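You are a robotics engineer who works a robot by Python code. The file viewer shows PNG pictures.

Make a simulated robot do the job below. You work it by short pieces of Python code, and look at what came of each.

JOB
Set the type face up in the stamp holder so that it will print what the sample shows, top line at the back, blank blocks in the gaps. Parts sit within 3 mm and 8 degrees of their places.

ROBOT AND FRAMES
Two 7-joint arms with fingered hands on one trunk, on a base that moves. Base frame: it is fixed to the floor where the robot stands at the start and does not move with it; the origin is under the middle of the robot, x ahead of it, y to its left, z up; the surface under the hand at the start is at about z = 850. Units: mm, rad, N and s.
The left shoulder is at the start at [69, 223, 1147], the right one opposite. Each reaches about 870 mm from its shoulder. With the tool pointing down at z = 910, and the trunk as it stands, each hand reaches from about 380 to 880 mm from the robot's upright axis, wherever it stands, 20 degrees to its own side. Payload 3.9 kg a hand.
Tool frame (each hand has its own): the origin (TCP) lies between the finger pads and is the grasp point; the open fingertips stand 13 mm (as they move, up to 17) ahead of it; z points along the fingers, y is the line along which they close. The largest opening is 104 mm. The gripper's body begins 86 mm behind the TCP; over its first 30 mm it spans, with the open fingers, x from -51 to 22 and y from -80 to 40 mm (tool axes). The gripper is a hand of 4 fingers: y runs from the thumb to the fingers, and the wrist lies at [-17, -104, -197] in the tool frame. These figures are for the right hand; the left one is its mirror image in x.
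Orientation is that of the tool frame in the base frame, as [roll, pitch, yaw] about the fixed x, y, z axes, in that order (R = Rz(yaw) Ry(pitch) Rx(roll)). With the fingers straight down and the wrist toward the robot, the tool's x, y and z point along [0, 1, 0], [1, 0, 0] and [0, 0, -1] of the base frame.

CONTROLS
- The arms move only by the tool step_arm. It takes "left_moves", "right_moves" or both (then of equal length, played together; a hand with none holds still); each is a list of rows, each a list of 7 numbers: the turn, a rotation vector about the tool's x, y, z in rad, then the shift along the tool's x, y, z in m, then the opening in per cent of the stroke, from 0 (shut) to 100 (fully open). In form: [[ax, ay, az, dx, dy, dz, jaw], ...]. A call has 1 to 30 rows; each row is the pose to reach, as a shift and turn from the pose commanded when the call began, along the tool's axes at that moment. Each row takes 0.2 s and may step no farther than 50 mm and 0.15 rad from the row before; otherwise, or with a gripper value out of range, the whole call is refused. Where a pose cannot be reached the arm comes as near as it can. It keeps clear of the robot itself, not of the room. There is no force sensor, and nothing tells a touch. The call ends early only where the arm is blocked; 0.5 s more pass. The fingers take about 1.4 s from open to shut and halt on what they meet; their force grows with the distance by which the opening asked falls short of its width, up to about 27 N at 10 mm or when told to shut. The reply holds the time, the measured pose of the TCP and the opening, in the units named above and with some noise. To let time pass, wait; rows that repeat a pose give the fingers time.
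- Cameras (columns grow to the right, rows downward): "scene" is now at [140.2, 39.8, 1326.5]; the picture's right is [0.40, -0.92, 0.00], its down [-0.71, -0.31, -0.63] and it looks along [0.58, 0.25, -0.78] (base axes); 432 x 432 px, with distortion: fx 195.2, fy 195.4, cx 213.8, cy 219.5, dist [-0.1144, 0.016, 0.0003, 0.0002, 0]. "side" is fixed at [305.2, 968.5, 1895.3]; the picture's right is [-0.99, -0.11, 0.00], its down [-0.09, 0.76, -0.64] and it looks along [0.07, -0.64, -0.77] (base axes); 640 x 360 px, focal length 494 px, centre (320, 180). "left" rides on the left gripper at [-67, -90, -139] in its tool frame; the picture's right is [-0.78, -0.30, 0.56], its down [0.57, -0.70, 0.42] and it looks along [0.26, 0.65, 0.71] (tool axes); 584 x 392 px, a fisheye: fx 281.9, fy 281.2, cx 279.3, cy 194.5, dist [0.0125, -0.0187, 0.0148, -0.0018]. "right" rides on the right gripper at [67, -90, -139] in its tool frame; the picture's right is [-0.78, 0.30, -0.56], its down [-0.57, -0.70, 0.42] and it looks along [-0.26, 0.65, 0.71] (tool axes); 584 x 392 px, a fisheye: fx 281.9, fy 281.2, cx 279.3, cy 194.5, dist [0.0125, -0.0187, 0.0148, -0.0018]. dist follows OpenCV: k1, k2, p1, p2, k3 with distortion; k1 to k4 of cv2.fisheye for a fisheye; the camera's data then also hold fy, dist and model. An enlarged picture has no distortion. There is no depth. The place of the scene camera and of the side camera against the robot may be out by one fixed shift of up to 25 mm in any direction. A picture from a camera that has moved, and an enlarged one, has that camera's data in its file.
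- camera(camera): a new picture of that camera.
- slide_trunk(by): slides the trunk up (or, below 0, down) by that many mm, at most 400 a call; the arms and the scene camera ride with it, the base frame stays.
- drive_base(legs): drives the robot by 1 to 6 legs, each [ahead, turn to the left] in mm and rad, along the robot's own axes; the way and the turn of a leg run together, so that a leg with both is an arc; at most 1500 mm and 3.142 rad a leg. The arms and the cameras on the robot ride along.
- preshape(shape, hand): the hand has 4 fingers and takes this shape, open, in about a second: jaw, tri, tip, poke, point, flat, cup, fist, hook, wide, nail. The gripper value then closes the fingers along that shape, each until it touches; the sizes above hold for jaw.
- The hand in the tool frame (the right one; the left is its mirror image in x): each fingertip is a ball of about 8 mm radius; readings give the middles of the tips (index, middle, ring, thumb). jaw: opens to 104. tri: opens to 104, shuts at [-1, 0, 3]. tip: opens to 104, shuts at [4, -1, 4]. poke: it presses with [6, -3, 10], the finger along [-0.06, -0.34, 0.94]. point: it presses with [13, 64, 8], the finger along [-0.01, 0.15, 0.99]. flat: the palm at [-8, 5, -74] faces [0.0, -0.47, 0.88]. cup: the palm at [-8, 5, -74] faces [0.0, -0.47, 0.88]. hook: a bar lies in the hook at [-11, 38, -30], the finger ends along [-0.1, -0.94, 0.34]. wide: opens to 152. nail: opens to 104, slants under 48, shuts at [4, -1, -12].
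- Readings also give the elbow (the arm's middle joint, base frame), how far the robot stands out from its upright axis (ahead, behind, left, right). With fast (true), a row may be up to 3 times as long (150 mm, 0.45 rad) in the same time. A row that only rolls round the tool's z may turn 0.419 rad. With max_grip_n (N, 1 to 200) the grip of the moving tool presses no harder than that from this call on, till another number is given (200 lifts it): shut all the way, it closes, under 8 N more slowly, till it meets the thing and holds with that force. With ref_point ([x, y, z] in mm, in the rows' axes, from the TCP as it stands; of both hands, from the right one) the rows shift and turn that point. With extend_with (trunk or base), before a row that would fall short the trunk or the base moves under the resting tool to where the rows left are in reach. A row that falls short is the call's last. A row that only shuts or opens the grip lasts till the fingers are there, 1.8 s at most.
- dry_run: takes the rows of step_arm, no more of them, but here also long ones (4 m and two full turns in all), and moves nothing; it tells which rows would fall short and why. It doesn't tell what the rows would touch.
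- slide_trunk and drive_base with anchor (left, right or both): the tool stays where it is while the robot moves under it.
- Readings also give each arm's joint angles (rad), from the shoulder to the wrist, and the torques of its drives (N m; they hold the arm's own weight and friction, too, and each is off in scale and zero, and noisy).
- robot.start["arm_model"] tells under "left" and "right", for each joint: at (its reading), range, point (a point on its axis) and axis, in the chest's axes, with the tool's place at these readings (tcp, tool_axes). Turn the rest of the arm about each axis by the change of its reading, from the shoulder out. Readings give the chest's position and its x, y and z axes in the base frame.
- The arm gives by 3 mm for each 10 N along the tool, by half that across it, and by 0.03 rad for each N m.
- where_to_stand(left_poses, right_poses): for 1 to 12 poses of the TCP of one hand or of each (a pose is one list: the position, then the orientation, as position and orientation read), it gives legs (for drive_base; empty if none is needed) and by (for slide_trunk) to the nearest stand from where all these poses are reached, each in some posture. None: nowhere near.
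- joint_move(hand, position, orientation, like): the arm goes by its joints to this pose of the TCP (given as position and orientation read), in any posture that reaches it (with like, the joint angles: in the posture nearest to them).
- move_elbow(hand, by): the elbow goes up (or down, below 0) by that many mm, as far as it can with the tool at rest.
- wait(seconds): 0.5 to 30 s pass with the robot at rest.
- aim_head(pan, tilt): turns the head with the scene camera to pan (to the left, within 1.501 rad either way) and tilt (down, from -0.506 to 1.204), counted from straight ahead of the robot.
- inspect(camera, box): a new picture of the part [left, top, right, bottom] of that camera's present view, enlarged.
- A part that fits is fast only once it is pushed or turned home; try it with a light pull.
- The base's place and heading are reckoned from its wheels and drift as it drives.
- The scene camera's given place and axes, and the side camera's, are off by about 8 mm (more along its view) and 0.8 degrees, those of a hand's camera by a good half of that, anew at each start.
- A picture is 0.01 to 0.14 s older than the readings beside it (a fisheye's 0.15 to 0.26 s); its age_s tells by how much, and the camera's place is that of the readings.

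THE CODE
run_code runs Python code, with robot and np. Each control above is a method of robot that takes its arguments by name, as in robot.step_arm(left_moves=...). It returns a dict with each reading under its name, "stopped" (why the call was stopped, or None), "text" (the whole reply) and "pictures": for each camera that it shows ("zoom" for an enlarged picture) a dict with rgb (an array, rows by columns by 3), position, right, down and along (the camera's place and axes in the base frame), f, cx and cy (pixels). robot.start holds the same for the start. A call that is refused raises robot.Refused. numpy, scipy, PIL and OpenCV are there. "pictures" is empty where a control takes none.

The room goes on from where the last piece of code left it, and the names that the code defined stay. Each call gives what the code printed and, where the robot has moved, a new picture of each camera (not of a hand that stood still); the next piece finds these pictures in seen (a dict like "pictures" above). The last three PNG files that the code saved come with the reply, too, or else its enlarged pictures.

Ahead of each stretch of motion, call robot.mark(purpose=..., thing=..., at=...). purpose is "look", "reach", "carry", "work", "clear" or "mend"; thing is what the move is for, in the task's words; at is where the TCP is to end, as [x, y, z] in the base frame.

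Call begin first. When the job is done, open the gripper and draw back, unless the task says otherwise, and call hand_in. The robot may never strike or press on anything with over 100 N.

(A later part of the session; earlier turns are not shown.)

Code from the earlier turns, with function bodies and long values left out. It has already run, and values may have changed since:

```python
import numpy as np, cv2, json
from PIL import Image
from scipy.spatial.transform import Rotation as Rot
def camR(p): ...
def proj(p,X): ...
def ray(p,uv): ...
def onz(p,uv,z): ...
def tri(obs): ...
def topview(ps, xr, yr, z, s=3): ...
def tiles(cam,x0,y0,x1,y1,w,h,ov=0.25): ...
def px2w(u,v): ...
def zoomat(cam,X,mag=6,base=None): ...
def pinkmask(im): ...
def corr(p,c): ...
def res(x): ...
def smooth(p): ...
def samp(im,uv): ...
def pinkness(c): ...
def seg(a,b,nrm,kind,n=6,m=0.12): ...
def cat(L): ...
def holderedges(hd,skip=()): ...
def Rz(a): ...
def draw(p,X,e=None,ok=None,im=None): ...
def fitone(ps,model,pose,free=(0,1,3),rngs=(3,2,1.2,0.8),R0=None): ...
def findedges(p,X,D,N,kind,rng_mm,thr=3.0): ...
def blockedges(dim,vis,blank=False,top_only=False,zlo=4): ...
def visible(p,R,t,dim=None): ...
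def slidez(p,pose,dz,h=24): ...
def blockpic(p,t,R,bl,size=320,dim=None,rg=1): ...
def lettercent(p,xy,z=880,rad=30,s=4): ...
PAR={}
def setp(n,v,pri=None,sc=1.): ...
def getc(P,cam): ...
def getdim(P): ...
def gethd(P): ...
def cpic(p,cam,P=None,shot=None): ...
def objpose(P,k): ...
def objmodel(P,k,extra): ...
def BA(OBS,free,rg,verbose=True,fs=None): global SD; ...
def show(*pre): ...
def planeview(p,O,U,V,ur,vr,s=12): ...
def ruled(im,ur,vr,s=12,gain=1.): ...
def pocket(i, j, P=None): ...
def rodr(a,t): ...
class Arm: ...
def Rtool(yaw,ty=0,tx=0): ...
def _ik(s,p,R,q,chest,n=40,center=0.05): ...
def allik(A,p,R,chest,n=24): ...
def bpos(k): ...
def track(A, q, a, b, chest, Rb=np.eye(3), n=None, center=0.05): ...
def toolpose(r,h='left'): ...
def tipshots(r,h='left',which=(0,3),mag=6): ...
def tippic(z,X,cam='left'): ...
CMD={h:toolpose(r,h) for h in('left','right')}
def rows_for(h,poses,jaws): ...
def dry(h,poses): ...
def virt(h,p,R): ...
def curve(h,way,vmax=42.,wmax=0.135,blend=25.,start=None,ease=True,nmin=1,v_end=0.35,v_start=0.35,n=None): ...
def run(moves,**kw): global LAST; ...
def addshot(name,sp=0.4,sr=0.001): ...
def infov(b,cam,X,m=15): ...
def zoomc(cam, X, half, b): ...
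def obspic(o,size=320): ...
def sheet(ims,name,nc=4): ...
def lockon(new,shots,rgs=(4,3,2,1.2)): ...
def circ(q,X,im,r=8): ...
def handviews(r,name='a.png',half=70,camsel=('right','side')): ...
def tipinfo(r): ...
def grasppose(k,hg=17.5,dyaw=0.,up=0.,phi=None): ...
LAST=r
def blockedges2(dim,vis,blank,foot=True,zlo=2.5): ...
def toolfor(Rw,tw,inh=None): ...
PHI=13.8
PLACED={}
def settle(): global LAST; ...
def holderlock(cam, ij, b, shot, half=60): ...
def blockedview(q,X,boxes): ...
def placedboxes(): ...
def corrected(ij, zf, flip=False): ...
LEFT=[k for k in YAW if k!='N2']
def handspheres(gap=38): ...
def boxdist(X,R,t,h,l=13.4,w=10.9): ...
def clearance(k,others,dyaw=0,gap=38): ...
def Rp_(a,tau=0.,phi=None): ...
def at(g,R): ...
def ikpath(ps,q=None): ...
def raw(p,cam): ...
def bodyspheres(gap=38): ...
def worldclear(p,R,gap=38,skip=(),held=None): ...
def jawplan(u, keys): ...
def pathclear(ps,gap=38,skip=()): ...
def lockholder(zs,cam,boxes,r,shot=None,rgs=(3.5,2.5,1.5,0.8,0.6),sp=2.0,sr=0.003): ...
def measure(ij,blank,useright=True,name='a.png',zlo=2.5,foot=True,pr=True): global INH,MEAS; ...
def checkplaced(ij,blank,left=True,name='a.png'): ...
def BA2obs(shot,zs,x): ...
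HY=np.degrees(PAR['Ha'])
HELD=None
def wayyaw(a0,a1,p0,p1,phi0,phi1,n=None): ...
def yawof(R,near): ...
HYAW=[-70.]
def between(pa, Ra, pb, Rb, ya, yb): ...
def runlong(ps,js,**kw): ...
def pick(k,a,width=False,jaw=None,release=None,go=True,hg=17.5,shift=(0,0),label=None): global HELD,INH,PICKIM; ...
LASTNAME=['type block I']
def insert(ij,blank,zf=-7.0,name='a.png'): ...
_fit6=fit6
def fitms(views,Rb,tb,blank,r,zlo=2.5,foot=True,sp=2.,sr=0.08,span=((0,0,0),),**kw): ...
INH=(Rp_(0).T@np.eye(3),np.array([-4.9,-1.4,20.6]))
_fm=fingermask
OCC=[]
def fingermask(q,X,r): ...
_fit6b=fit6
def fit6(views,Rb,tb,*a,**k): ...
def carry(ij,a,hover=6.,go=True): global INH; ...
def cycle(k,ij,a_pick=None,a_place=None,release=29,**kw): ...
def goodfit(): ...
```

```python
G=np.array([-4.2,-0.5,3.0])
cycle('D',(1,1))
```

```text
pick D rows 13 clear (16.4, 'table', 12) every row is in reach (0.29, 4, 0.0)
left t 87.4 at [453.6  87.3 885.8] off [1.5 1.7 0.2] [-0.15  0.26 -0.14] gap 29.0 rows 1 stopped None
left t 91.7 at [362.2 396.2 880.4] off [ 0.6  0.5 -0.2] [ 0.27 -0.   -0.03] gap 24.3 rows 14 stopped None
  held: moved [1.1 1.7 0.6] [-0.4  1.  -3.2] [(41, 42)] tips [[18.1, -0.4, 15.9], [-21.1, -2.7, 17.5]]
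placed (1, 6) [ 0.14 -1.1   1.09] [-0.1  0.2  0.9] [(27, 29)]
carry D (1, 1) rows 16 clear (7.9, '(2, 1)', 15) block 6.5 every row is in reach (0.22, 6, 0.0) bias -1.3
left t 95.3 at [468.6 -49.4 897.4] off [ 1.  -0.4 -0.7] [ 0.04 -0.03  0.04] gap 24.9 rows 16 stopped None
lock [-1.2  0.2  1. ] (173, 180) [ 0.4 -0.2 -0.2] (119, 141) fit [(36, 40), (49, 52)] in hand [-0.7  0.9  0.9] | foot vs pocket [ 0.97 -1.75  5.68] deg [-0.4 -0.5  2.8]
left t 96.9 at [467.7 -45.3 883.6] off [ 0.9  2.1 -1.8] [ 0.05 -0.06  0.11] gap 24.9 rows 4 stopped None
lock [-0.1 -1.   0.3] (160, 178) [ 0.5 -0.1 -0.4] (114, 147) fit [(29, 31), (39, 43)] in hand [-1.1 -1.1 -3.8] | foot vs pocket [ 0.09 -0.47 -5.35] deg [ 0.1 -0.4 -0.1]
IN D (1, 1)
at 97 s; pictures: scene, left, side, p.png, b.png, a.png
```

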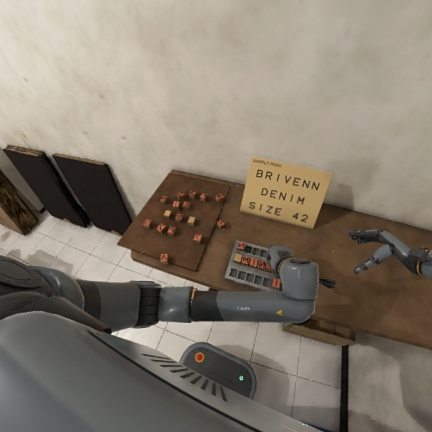

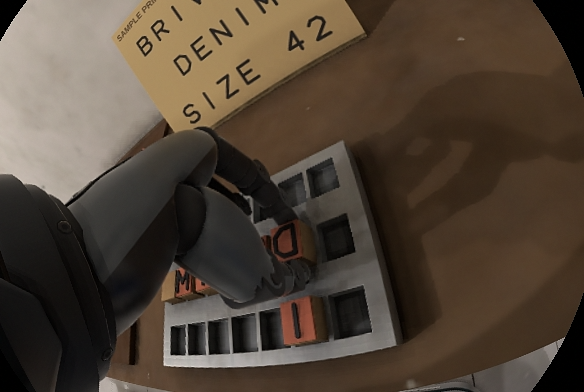

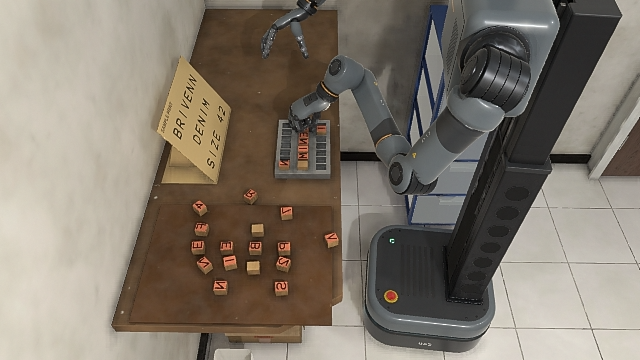

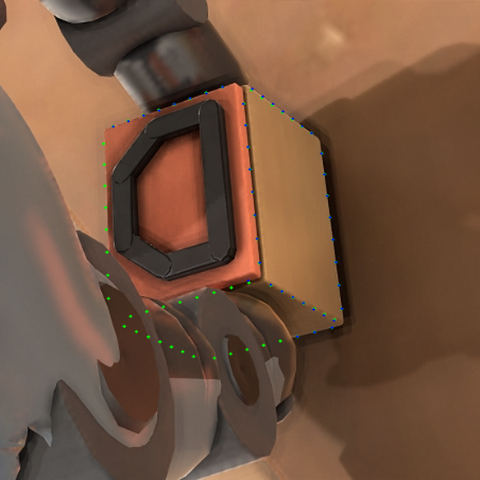

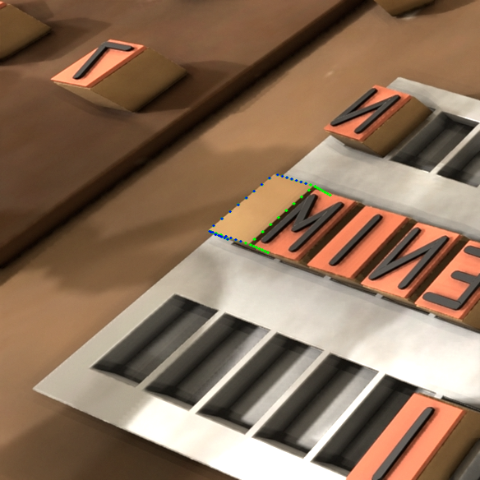

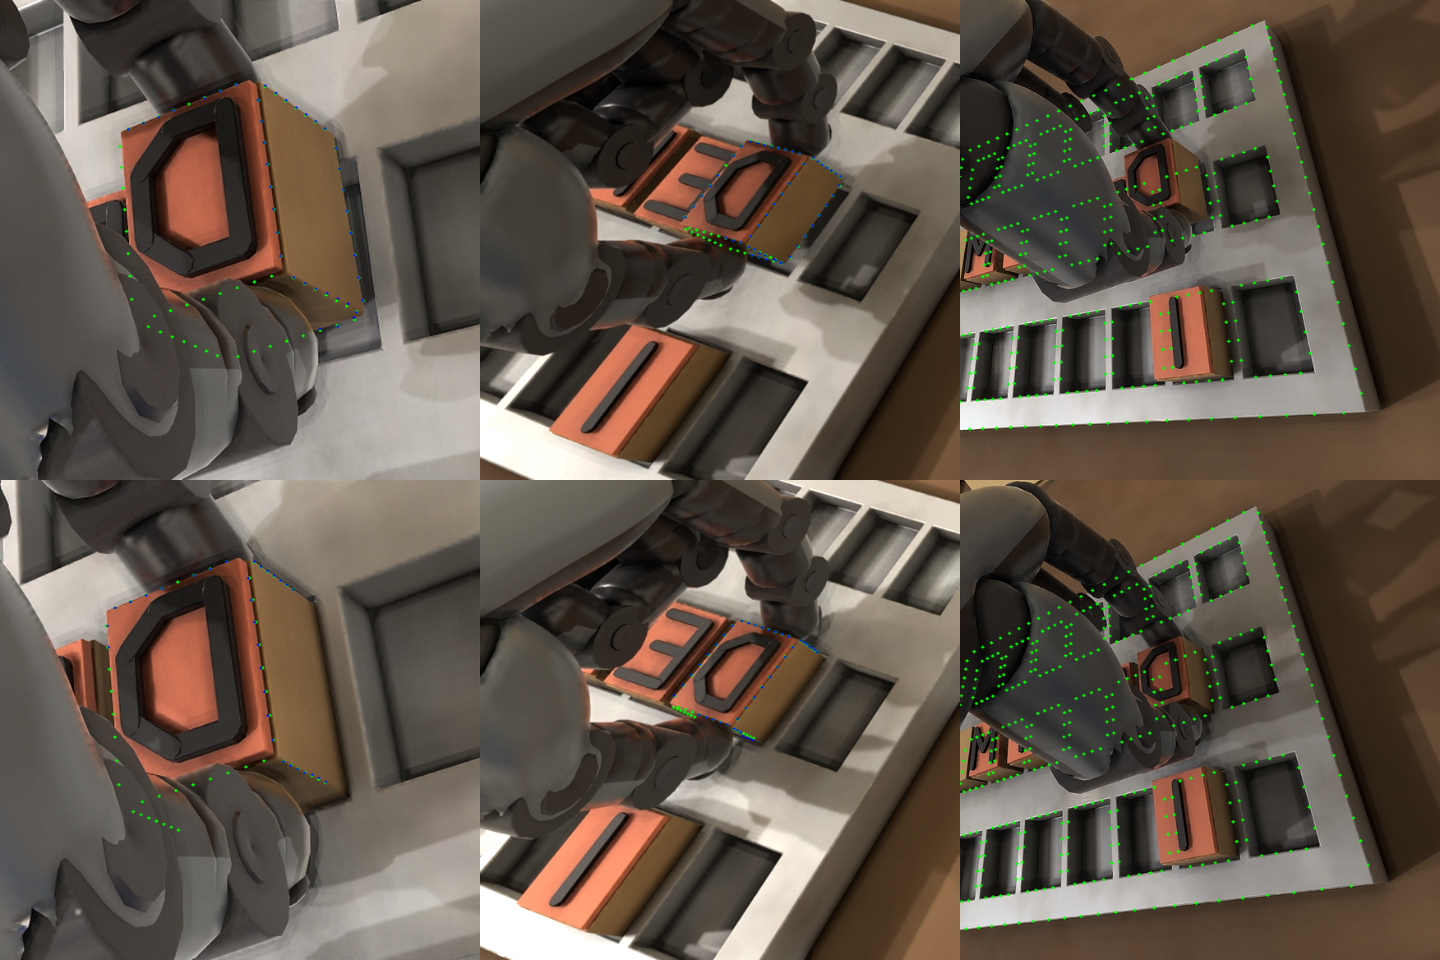

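```python
cycle('b3',(1,0))
```

```text
pick b3 rows 13 clear (16.4, 'table', 12) every row is in reach (0.27, 6, 0.0)
left t 97.9 at [467.7 -45.5 883.7] off [ 0.9  1.9 -1.7] [ 0.05 -0.06  0.11] gap 27.6 rows 1 stopped None
left t 102.0 at [535.8 305.2 879.8] off [ 0.6  0.4 -0.8] [0.12 0.15 0.06] gap 26.2 rows 14 stopped None
  held: moved [ 0.8  0.4 -0.8] [-0.6  0.5 -0.7] [(44, 44)] tips [[17.7, -0.2, 17.0], [-22.4, -2.4, 17.7]]
placed (1, 1) [ 0.01 -0.42  1.  ] [ 0.2 -0.   1. ] [(42, 51)]
carry b3 (1, 0) rows 14 clear (11.0, '(1, 1)', 13) block 6.5 every row is in reach (0.26, 6, 0.0) bias -1.3
left t 105.3 at [472.1 -74.1 897.8] off [ 1.3  0.8 -0.7] [-0.01 -0.06  0.1 ] gap 22.3 rows 14 stopped None
lock [ 1.  -0.1 -1.3] (116, 128) [ 0.3 -0.3 -0.1] (79, 95) fit [(44, 44), (47, 51)] in hand [ 0.6 -2.2 -2.4] | foot vs pocket [ 0.32 -0.47  6.42] deg [-0.5  0.4  0.3]
left t 106.7 at [471.3 -74.7 884. ] off [ 1.  -0.1 -1.1] [ 0.    0.03 -0.1 ] gap 22.3 rows 3 stopped None
lock [0.1 1.  0.9] (121, 129) [ 0.4 -0.2  0.1] (73, 91) fit [(30, 32), (37, 43)] in hand [-1.1  0.7  0.1] | foot vs pocket [-0.47 -0.96 -5.4 ] deg [ 0.  -0.  -0.1]
IN b3 (1, 0)
at 107 s; pictures: scene, left, side, p.png, b.png, a.png
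```

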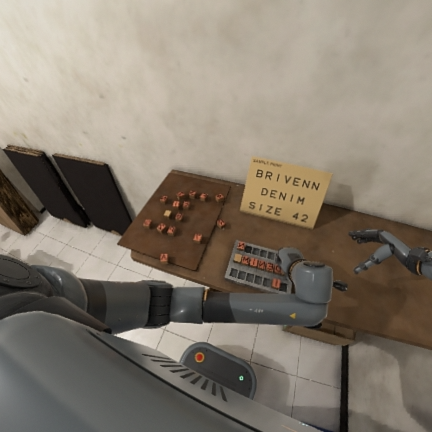

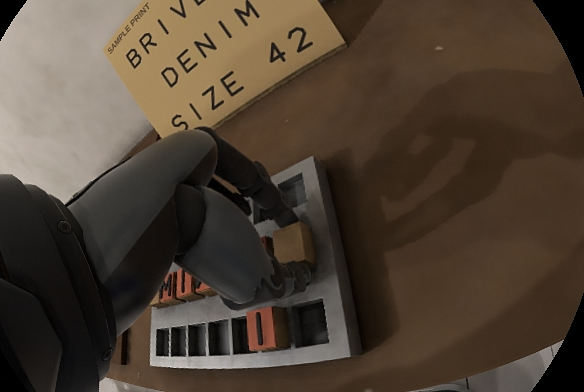

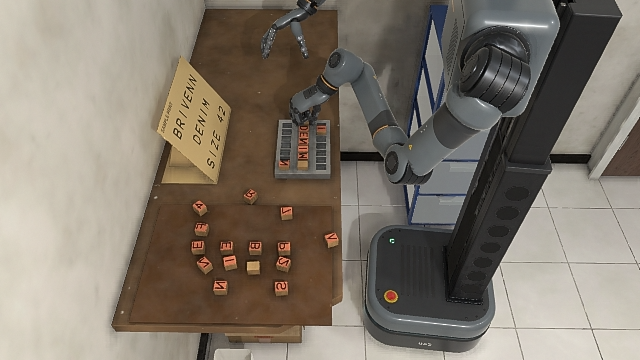

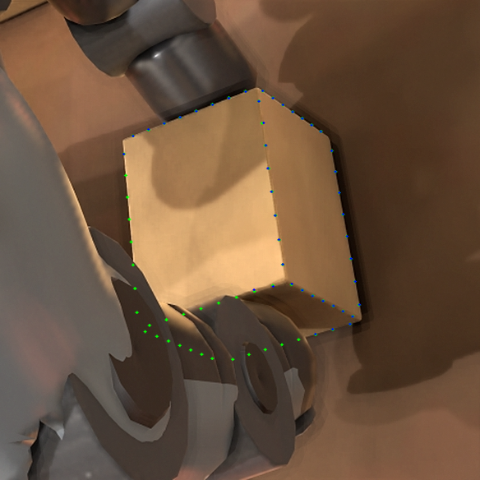

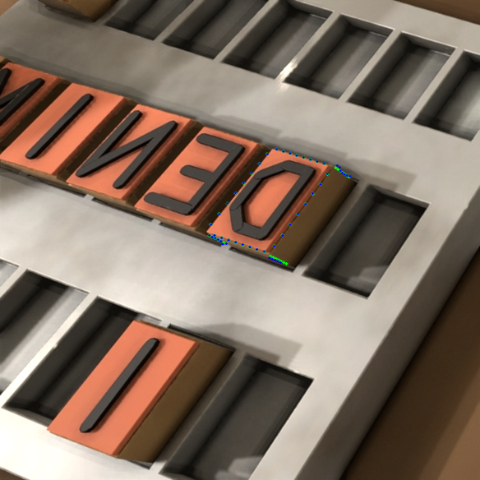

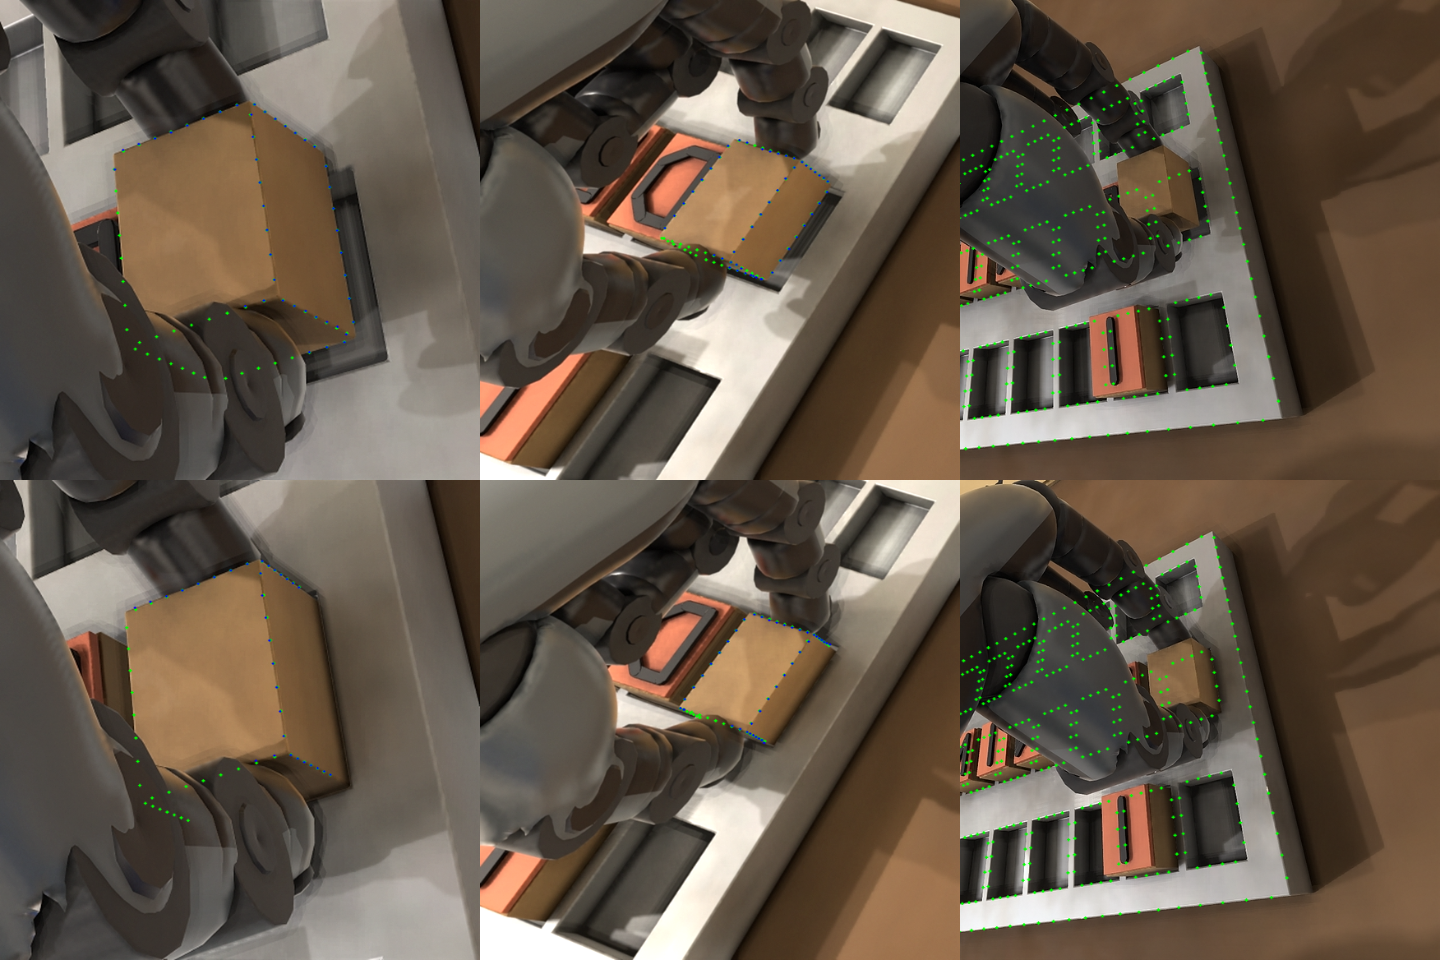

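```python
cycle('N1',(0,5))
```

```text
pick N1 rows 18 clear (16.4, 'table', 17) every row is in reach (0.26, 6, 0.0)
left t 107.6 at [471.4 -74.8 884.1] off [ 1.1 -0.2 -1. ] [ 0.14  0.15 -0.1 ] gap 28.9 rows 1 stopped None
left t 113.1 at [588.2 467.9 882. ] off [0.2 1.3 1.4] [ 0.19 -0.03  0.09] gap 20.2 rows 19 stopped None
  held: moved [ 0.5  2.3 -1.2] [-0.4 -0.1 -2.4] [(42, 42)] tips [[18.2, 0.9, 18.8], [-21.2, -2.2, 20.5]]
placed (1, 0) [-0.13 -0.82  0.74] [-0.3 -0.3  0.7] [(46, 53)]
carry N1 (0, 5) rows 15 clear (9.1, '(1, 5)', 14) block 6.5 every row is in reach (0.35, 6, 0.0) bias -1.3
left t 116.6 at [507.4  63.3 900.1] off [ 0.9 -0.8  0.3] [0.14 0.34 0.01] gap 19.7 rows 15 stopped None
lock [-1.6 -0.   1.2] (88, 95) [ 0.2 -0.1  0. ] (105, 131) fit [(38, 41), (37, 46)] in hand [1.1 1.2 2.1] | foot vs pocket [-0.   -0.31  5.64] deg [-0.1  0.3  1.1]
left t 117.9 at [507.2  64.8 886.2] off [ 0.8  0.5 -1. ] [0.33 0.24 0.01] gap 19.8 rows 3 stopped None
lock [-0.5  0.8  2.8] (81, 85) [0.2 0.  0. ] (97, 130) fit [(30, 30), (29, 33)] in hand [-1.1 -1.4 -1.4] | foot vs pocket [ 0.25  0.35 -5.57] deg [-0.2 -0.2  0.1]
IN N1 (0, 5)
at 118 s; pictures: scene, left, side, p.png, b.png, a.png
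```

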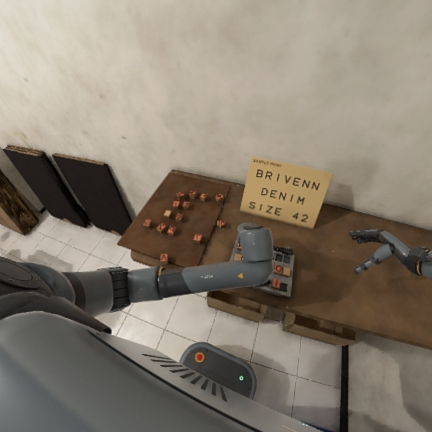

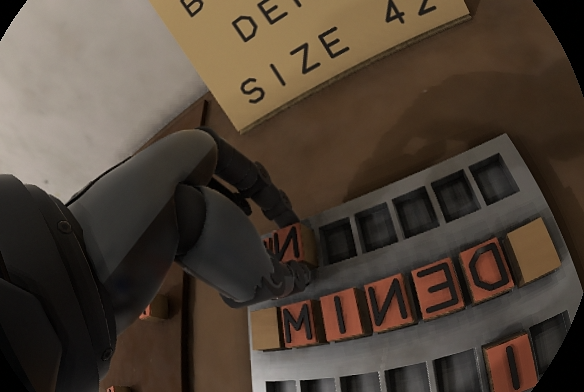

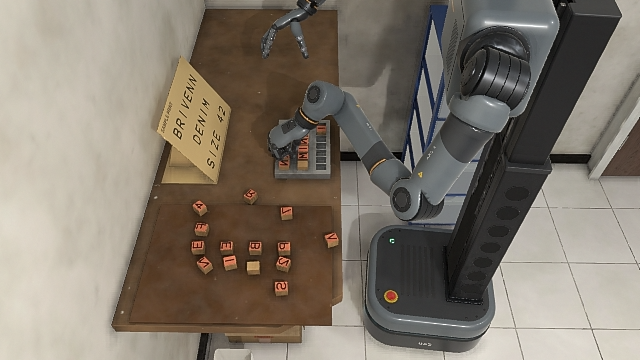

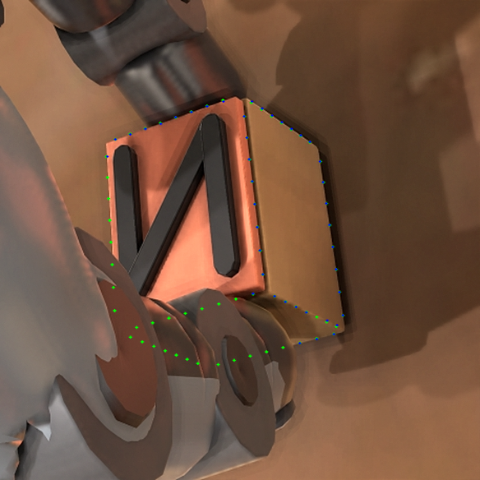

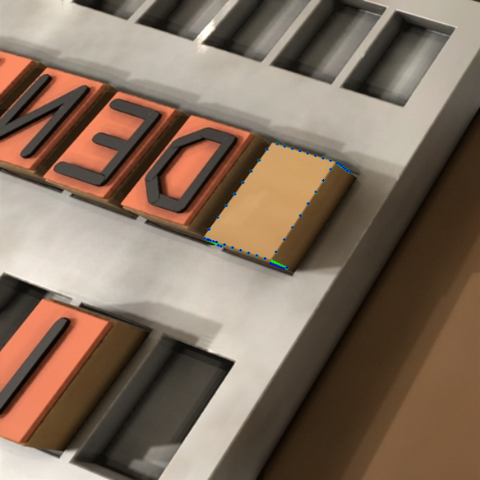

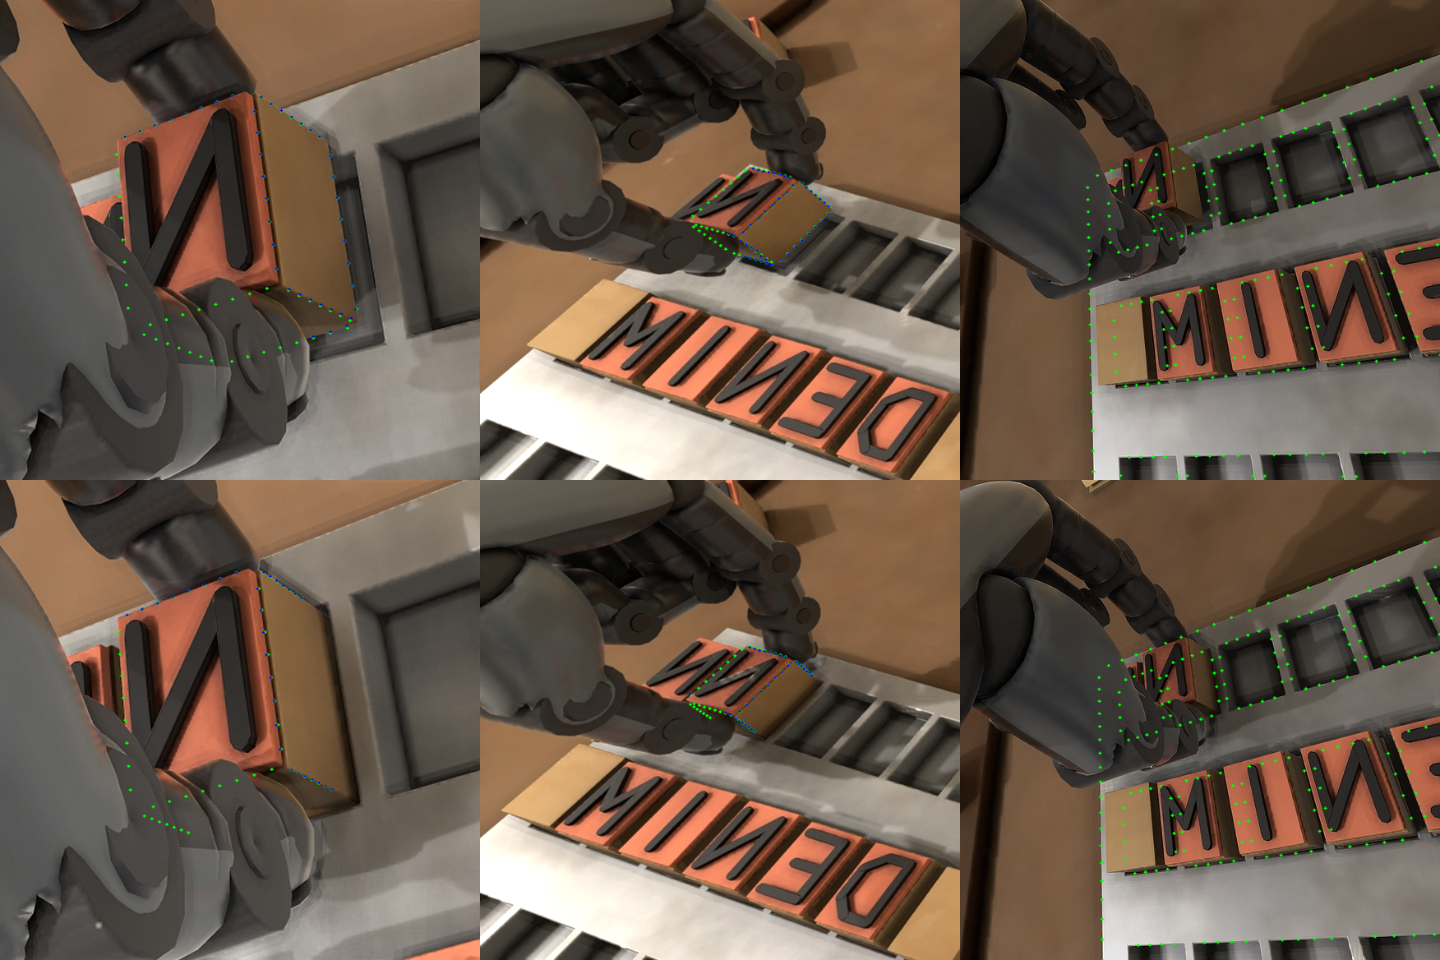

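```python
cycle('E2',(0,4),hg=17.)
```

```text
pick E2 rows 12 clear (9.1, 'E1', 11) every row is in reach (0.37, 6, 0.0)
left t 119.2 at [507.1  64.7 886.2] off [ 0.7  0.4 -1. ] [0.23 0.2  0.01] gap 30.2 rows 1 stopped None
left t 123.3 at [597.  364.5 879.3] off [-0.8  1.3 -0.8] [0.06 0.31 0.11] gap 21.2 rows 13 stopped None
  held: moved [ 0.9  1.  -0.3] [-0.5 -0.7 -2.1] [(44, 44)] tips [[16.4, 1.4, 13.8], [-22.4, 0.4, 17.9]]
placed (0, 5) [-0.46  0.47 -0.39] [-0.4  0.7  1. ] [(44, 46)]
carry E2 (0, 4) rows 13 clear (8.0, '(1, 4)', 12) block 6.5 every row is in reach (0.33, 6, 0.0) bias -1.3
left t 126.4 at [508.4  37.  896.2] off [-0.4 -0.9 -1.8] [-0.32 -0.08  0.19] gap 21.0 rows 13 stopped None
lock [-1.   0.5 -0.2] (82, 87) [ 0.  -0.1  0.1] (103, 125) fit [(40, 42), (41, 49)] in hand [ 0.  -0.3 -0.8] | foot vs pocket [-1.59 -1.61  4.65] deg [-0.7  1.5  2.7]
left t 128.1 at [510.8  39.  885.1] off [ 0.9 -0.4 -1.3] [ 0.19 -0.03 -0.01] gap 19.5 rows 4 stopped None
lock [-0.6  1.1  0.6] (81, 88) [ 0.3 -0.1 -0. ] (96, 124) fit [(26, 30), (35, 40)] in hand [-0.3 -1.3 -0.1] | foot vs pocket [ 0.43  0.41 -5.49] deg [-0.1 -0.5 -0.2]
IN E2 (0, 4)
at 128 s; pictures: scene, left, side, p.png, b.png, a.png
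```

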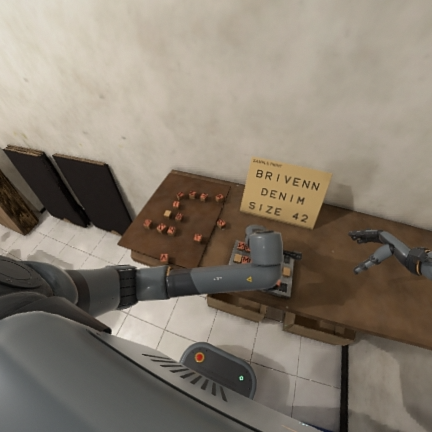

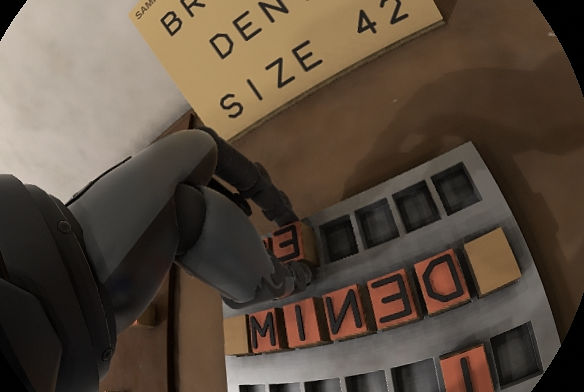

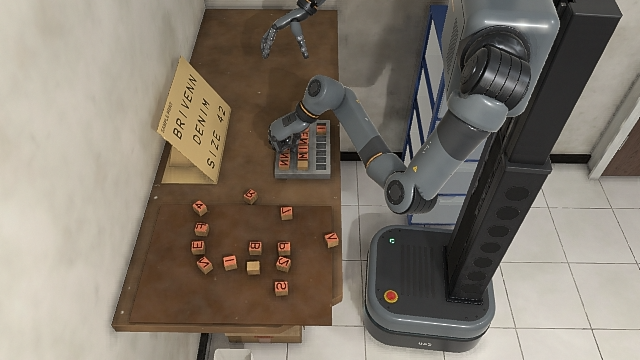

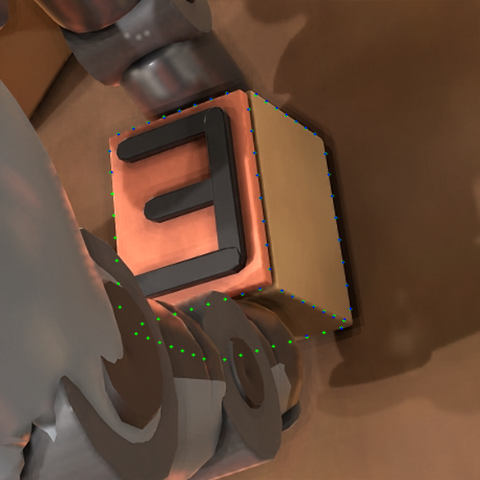

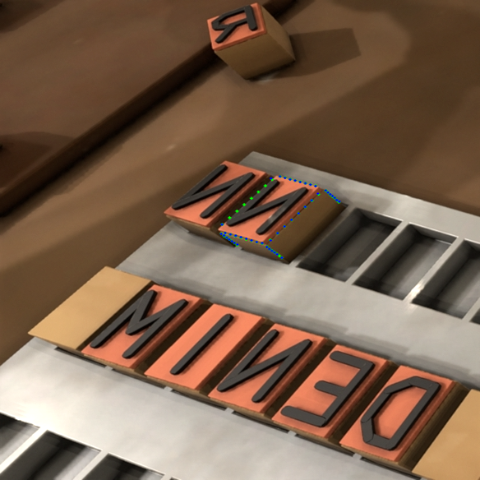

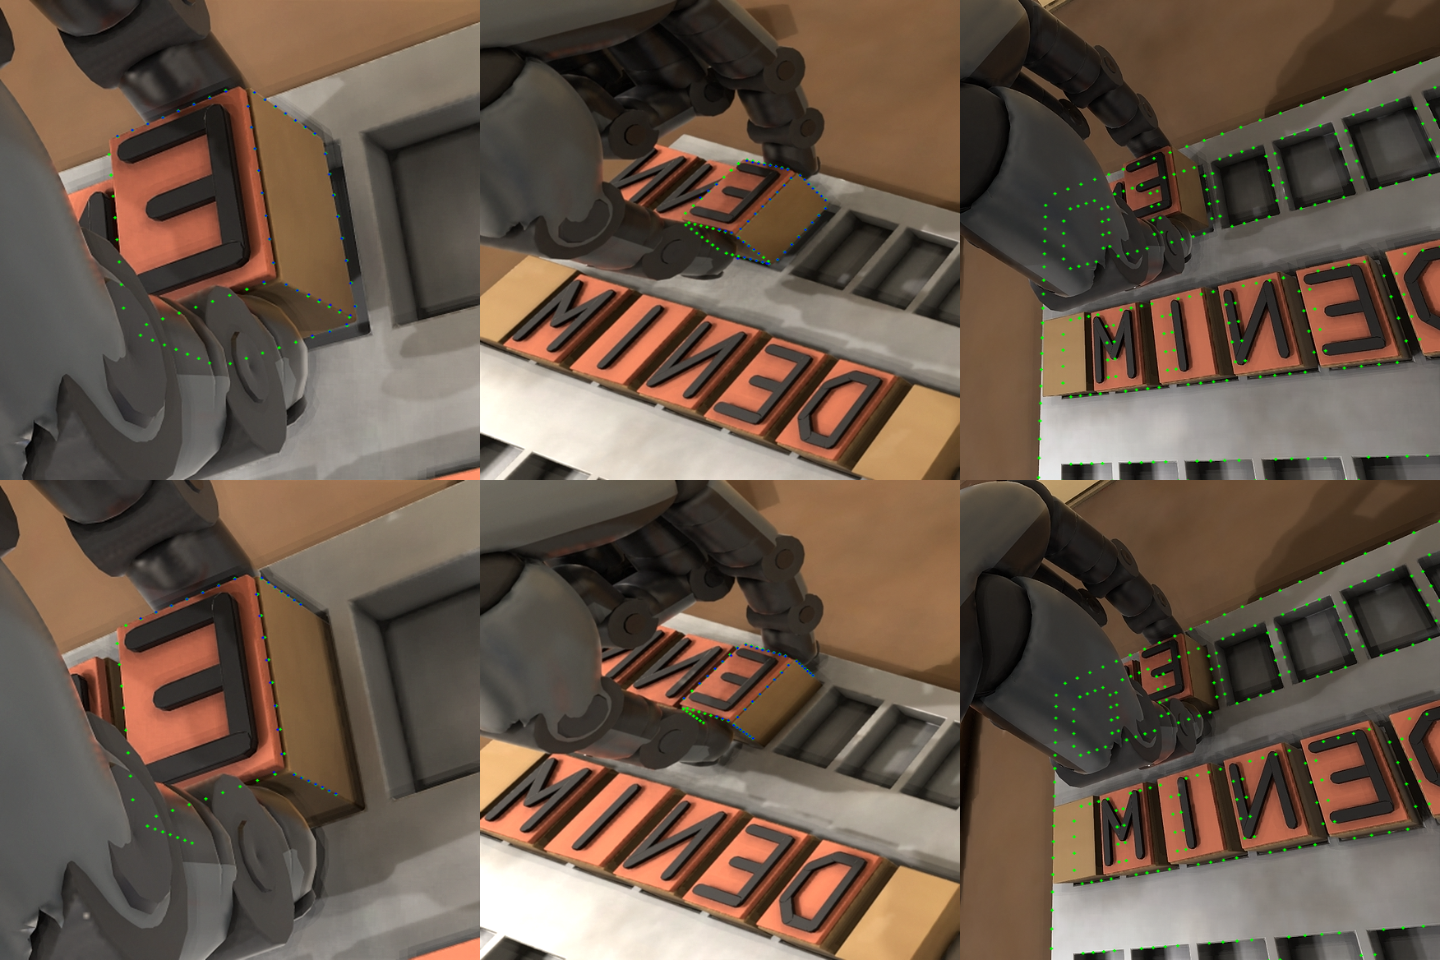

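```python
cycle('Z',(2,2),hg=17.2,jaw=34)
```

```text
pick Z rows 14 clear (5.2, 'E1', 13) every row is in reach (0.38, 6, 0.0)
left t 129.6 at [510.9  39.1 885.3] off [ 1.  -0.3 -1.1] [-0.01  0.02 -0.  ] gap 28.9 rows 1 stopped None
left t 134.1 at [643.4 414.5 879.3] off [ 2.   0.7 -1. ] [ 0.22 -0.07  0.09] gap 24.0 rows 15 stopped None
  held: moved [1.6 0.7 0.5] [-0.7  2.2 -2.3] [(46, 46)] tips [[18.4, 3.2, 15.4], [-20.8, 1.4, 14.8]]
placed (0, 4) [ 0.09  0.74 -0.28] [-0.1  0.3  1.3] [(51, 53)]
carry Z (2, 2) rows 16 clear (8.8, '(1, 2)', 15) block 6.5 every row is in reach (0.22, 6, 0.0) bias 1.3
left t 137.8 at [414.3 -22.9 896.5] off [ 0.1  0.5 -1.1] [ 0.1   0.16 -0.11] gap 0.0 rows 16 stopped None
lock [-0.1 -0.2 -0.8] (80, 98) [-0.1 -0.2  0.1] (65, 76) fit [(15, 19), (7, 10)] in hand [ 5.4 -1.2 -0.5] | foot vs pocket [-2.73  6.85  4.58] deg [-1.3 -1.  -0.5]
LOOK FIRST
at 138 s; pictures: scene, left, side, p.png, b.png, a.png
```

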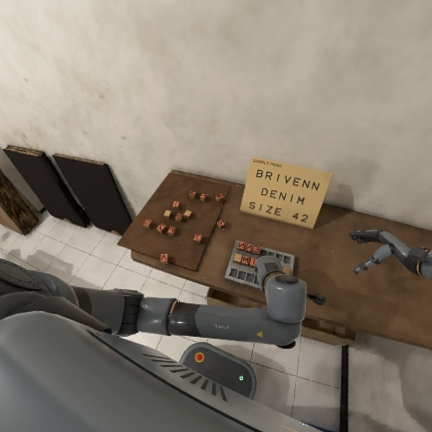

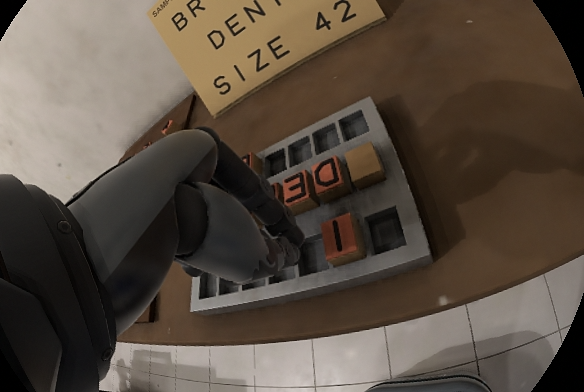

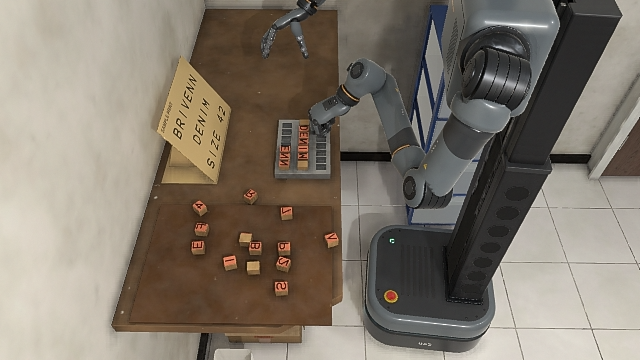

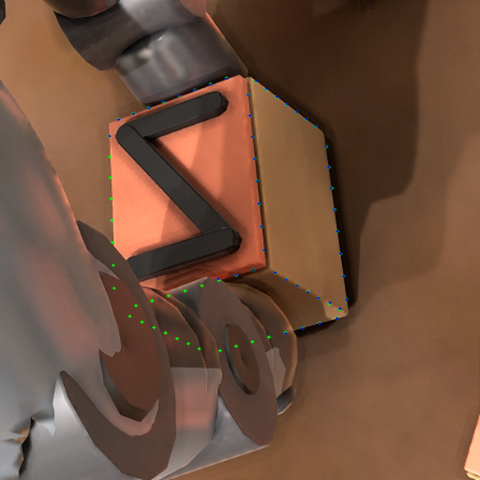

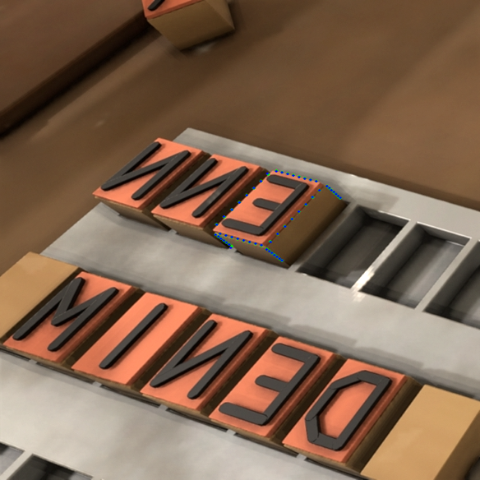

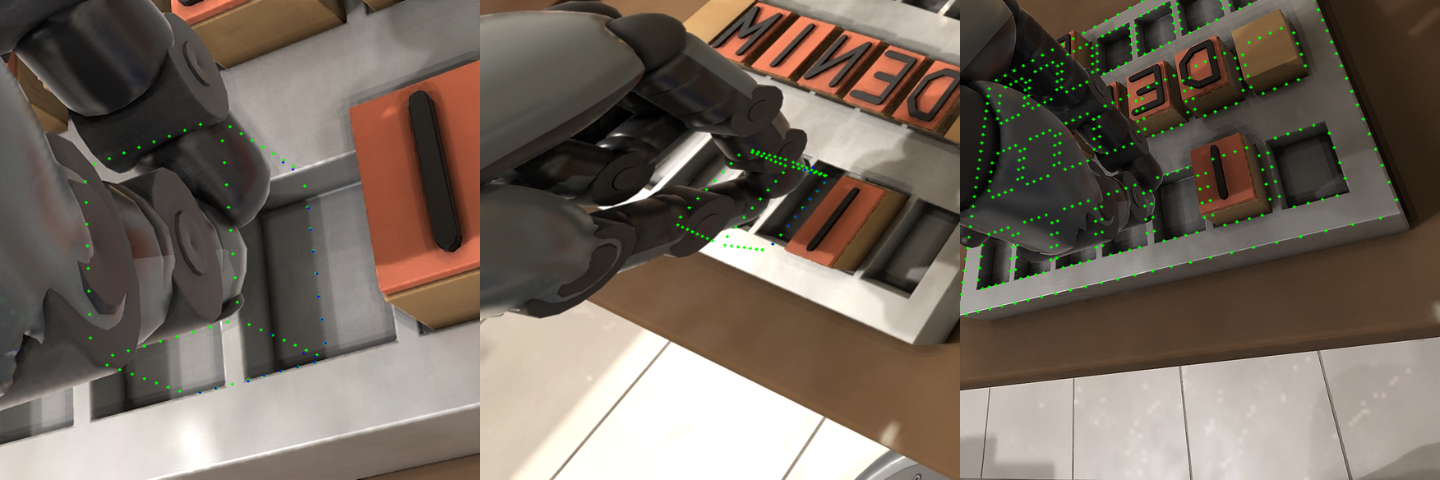

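```python
print(LAST['text'])
bs=robot.camera(camera='side')['pictures']['side']; bc=robot.camera(camera='scene')['pictures']['scene']; br_=robot.camera(camera='right')['pictures']['right']
X=np.array([556,330,875.])
zs_=zoomc('side',X,90,bs); zc_=zoomc('scene',X,70,bc); zr_=zoomc('right',X,60,br_)
Image.fromarray(zs_['rgb']).save('a.png'); Image.fromarray(zc_['rgb']).resize((864,864)).save('b.png'); Image.fromarray(zr_['rgb']).save('c.png')
```

```text
time: 138.3
left_position: [414.3, -22.5, 896.5]
left_orientation: [3.106, -0.006, 1.958]
left_finger_gap: 0.0
left_shape: tip
left_fingertips: [[-7.7, 3.9, 3.4], [11.1, -2.2, -56.0], [30.3, -5.2, -63.7], [1.6, -3.1, 3.3]]
left_joint angles: [0.227, 0.208, -1.159, 1.833, -0.403, -1.74, 1.534]
left_joint torques: [9.1, -5.62, 0.72, 4.86, -1.64, 0.15, -0.05]
left_elbow: [151.0, 252.4, 1027.1]
right_position: [545.6, -234.4, 997.0]
right_orientation: [-3.133, -0.588, 1.641]
right_finger_gap: 103.5
right_shape: jaw
right_fingertips: [[12.4, 59.4, 2.6], [-10.7, 59.3, 3.9], [-34.3, 59.8, 0.0], [0.7, -60.3, 0.7]]
right_joint angles: [0.136, 1.114, -0.319, 1.651, -1.525, 0.735, -3.016]
right_joint torques: [7.82, 7.34, 10.51, 2.84, 1.21, -0.69, -0.13]
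right_elbow: [128.8, -476.9, 1178.1]
trunk travel left (down, up): [-760.0, 180.0]
robot x, y, heading: [-2.3, 0.9, -0.002]
stands out: [626.0, 235.0, 315.0, 549.0]
chest position: [0.3, 1.0, 1306.4]
chest axes: [[1.0, 0.0, -0.0001], [0.0, 1.0, 0.0001], [0.0001, -0.0001, 1.0]]
head pan, tilt: [0.415, 0.89]
at 138 s; pictures: a.png, b.png, c.png
```

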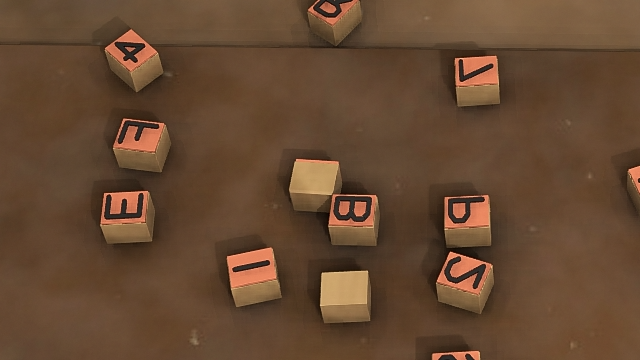

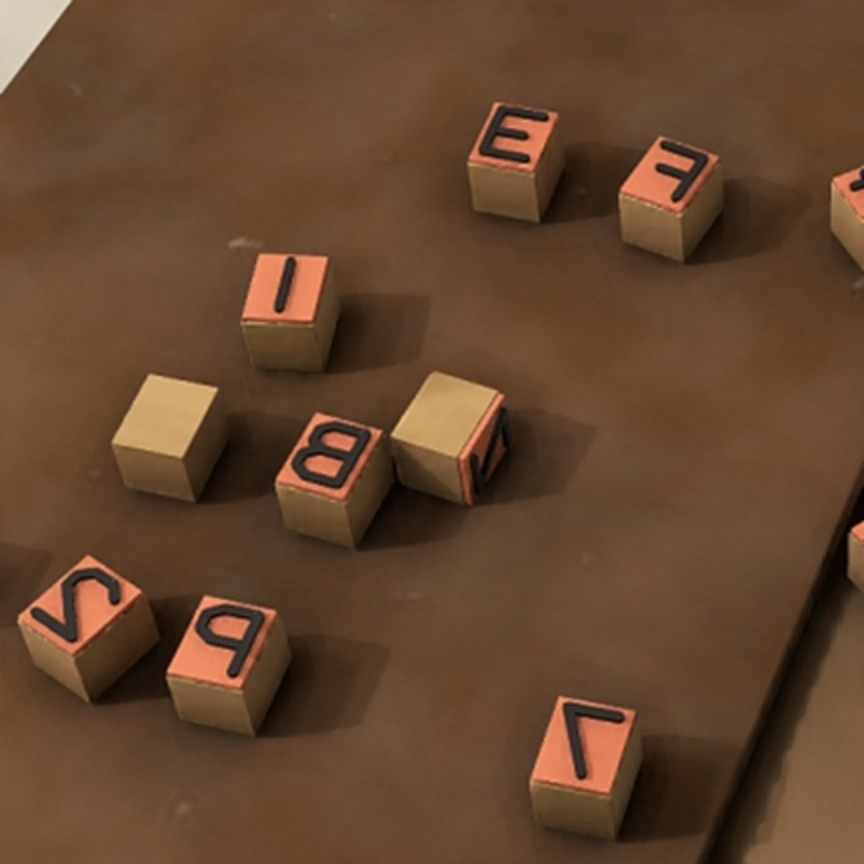

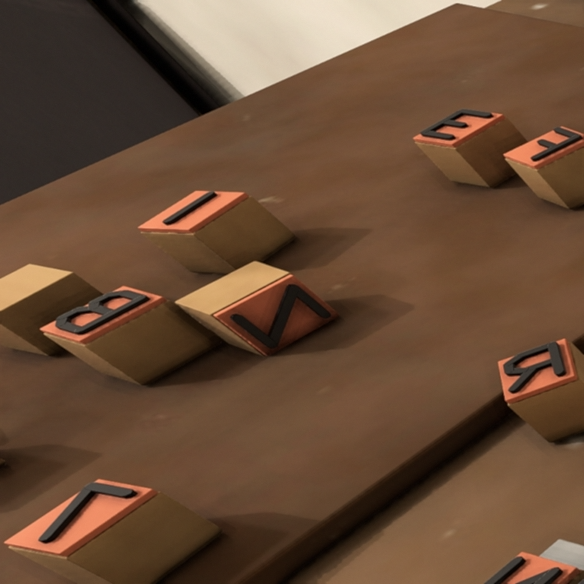

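```python
HELD=None
def sceneviews(keys,X,half=26):
    out={}
    for cam,b in(('side',bs),('scene',bc),('right',br_)):
        out[cam]={k:zoomc(cam,bpos(k)+[0,0,12],half,b) for k in keys if infov(b,cam,bpos(k))}
        out[cam]['X']=zoomc(cam,X,half+8,b)
    return out
V_=sceneviews(LEFT,np.array([556,325,872.]))
for s_ in('C2','S2'): addshot(s_,2,0.004)
new=[(cam,{'side':'S2','scene':'C2','right':'R2'}[cam],p,k,None) for cam in V_ for k,p in V_[cam].items() if k!='X' and k not in('B',)]
lockon([o for o in new if o[0]!='right'],['C2','S2']); show('s_C2','s_S2')
SH={'side':'S2','scene':'C2','right':'R2'}
for k in LEFT:
    vs=[cpic(V_[c][k],c,shot=SH[c]) for c in V_ if k in V_[c]]; R,t=objpose(PAR,k)
    R2,t2,q_,ims=_fit6(vs,R,t,k[0]=='b',None,rgs=(2,1.2,0.7),sr=0.02)
    print(k,(t2-t).round(1),round(float(np.degrees(Rot.from_matrix(R2@R.T).as_rotvec()[2])),1),q_)
ims=[]
for c in V_: ims.append(ruled(planeview(cpic(V_[c]['X'],c,shot=SH[c]),[556,325,PAR['zboard']+21.8],[0,-1,0],[1,0,0],(-24,24),(-24,24),10),(-24,24),(-24,24),10))
Image.fromarray(np.hstack(ims)).save('a.png')
```

```text
1.2 {('side', 'S2'): (0.199, 517), ('scene', 'C2'): (0.095, 484)}
{'s_C2_0': (0.0373, 0.664), 's_C2_1': (0.74, 0.748), 's_C2_2': (0.23, 0.273), 's_C2_3': (0.0005, 0.001), 's_C2_4': (-0.0004, 0.001), 's_C2_5': (0.0002, 0.0), 's_S2_0': (0.75, 1.109), 's_S2_1': (-1.99, 1.35), 's_S2_2': (0.35, 0.47), 's_S2_3': (-0.0019, 0.001), 's_S2_4': (-0.0005, 0.001), 's_S2_5': (0.0006, 0.001)}
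E1 [-0.1  0.   0.3] 0.2 [(45, 69), (40, 59), (40, 54)]
F [-0.1  0.1  0.2] 0.3 [(46, 68), (55, 64), (55, 68)]
4 [ 0.1 -0.  -0. ] -0.2 [(51, 69), (61, 69), (50, 62)]
I1 [-0.  -0.2 -0.2] 0.1 [(38, 69), (40, 67), (39, 61)]
R [-0.   0.2  0.1] 0.0 [(42, 68), (51, 69), (53, 64)]
b2 [ 0.   0.  -0.2] 0.2 [(58, 68), (62, 66)]
B [ 0.  -0.1 -0.3] 0.3 [(44, 69), (48, 69)]
S [ 0.1  0.1 -0.1] -0.1 [(48, 69), (53, 66)]
2 [ 0.  -0.  -0.1] 0.0 [(46, 69), (59, 69)]
P [ 0.1  0.1 -0.1] 0.1 [(40, 69), (49, 69)]
7 [-0.1  0.  -0.3] 0.1 [(54, 69), (43, 67)]
V [ 0.   0.1 -0.1] -0.2 [(45, 68), (55, 68)]
at 138 s; pictures: a.png
```

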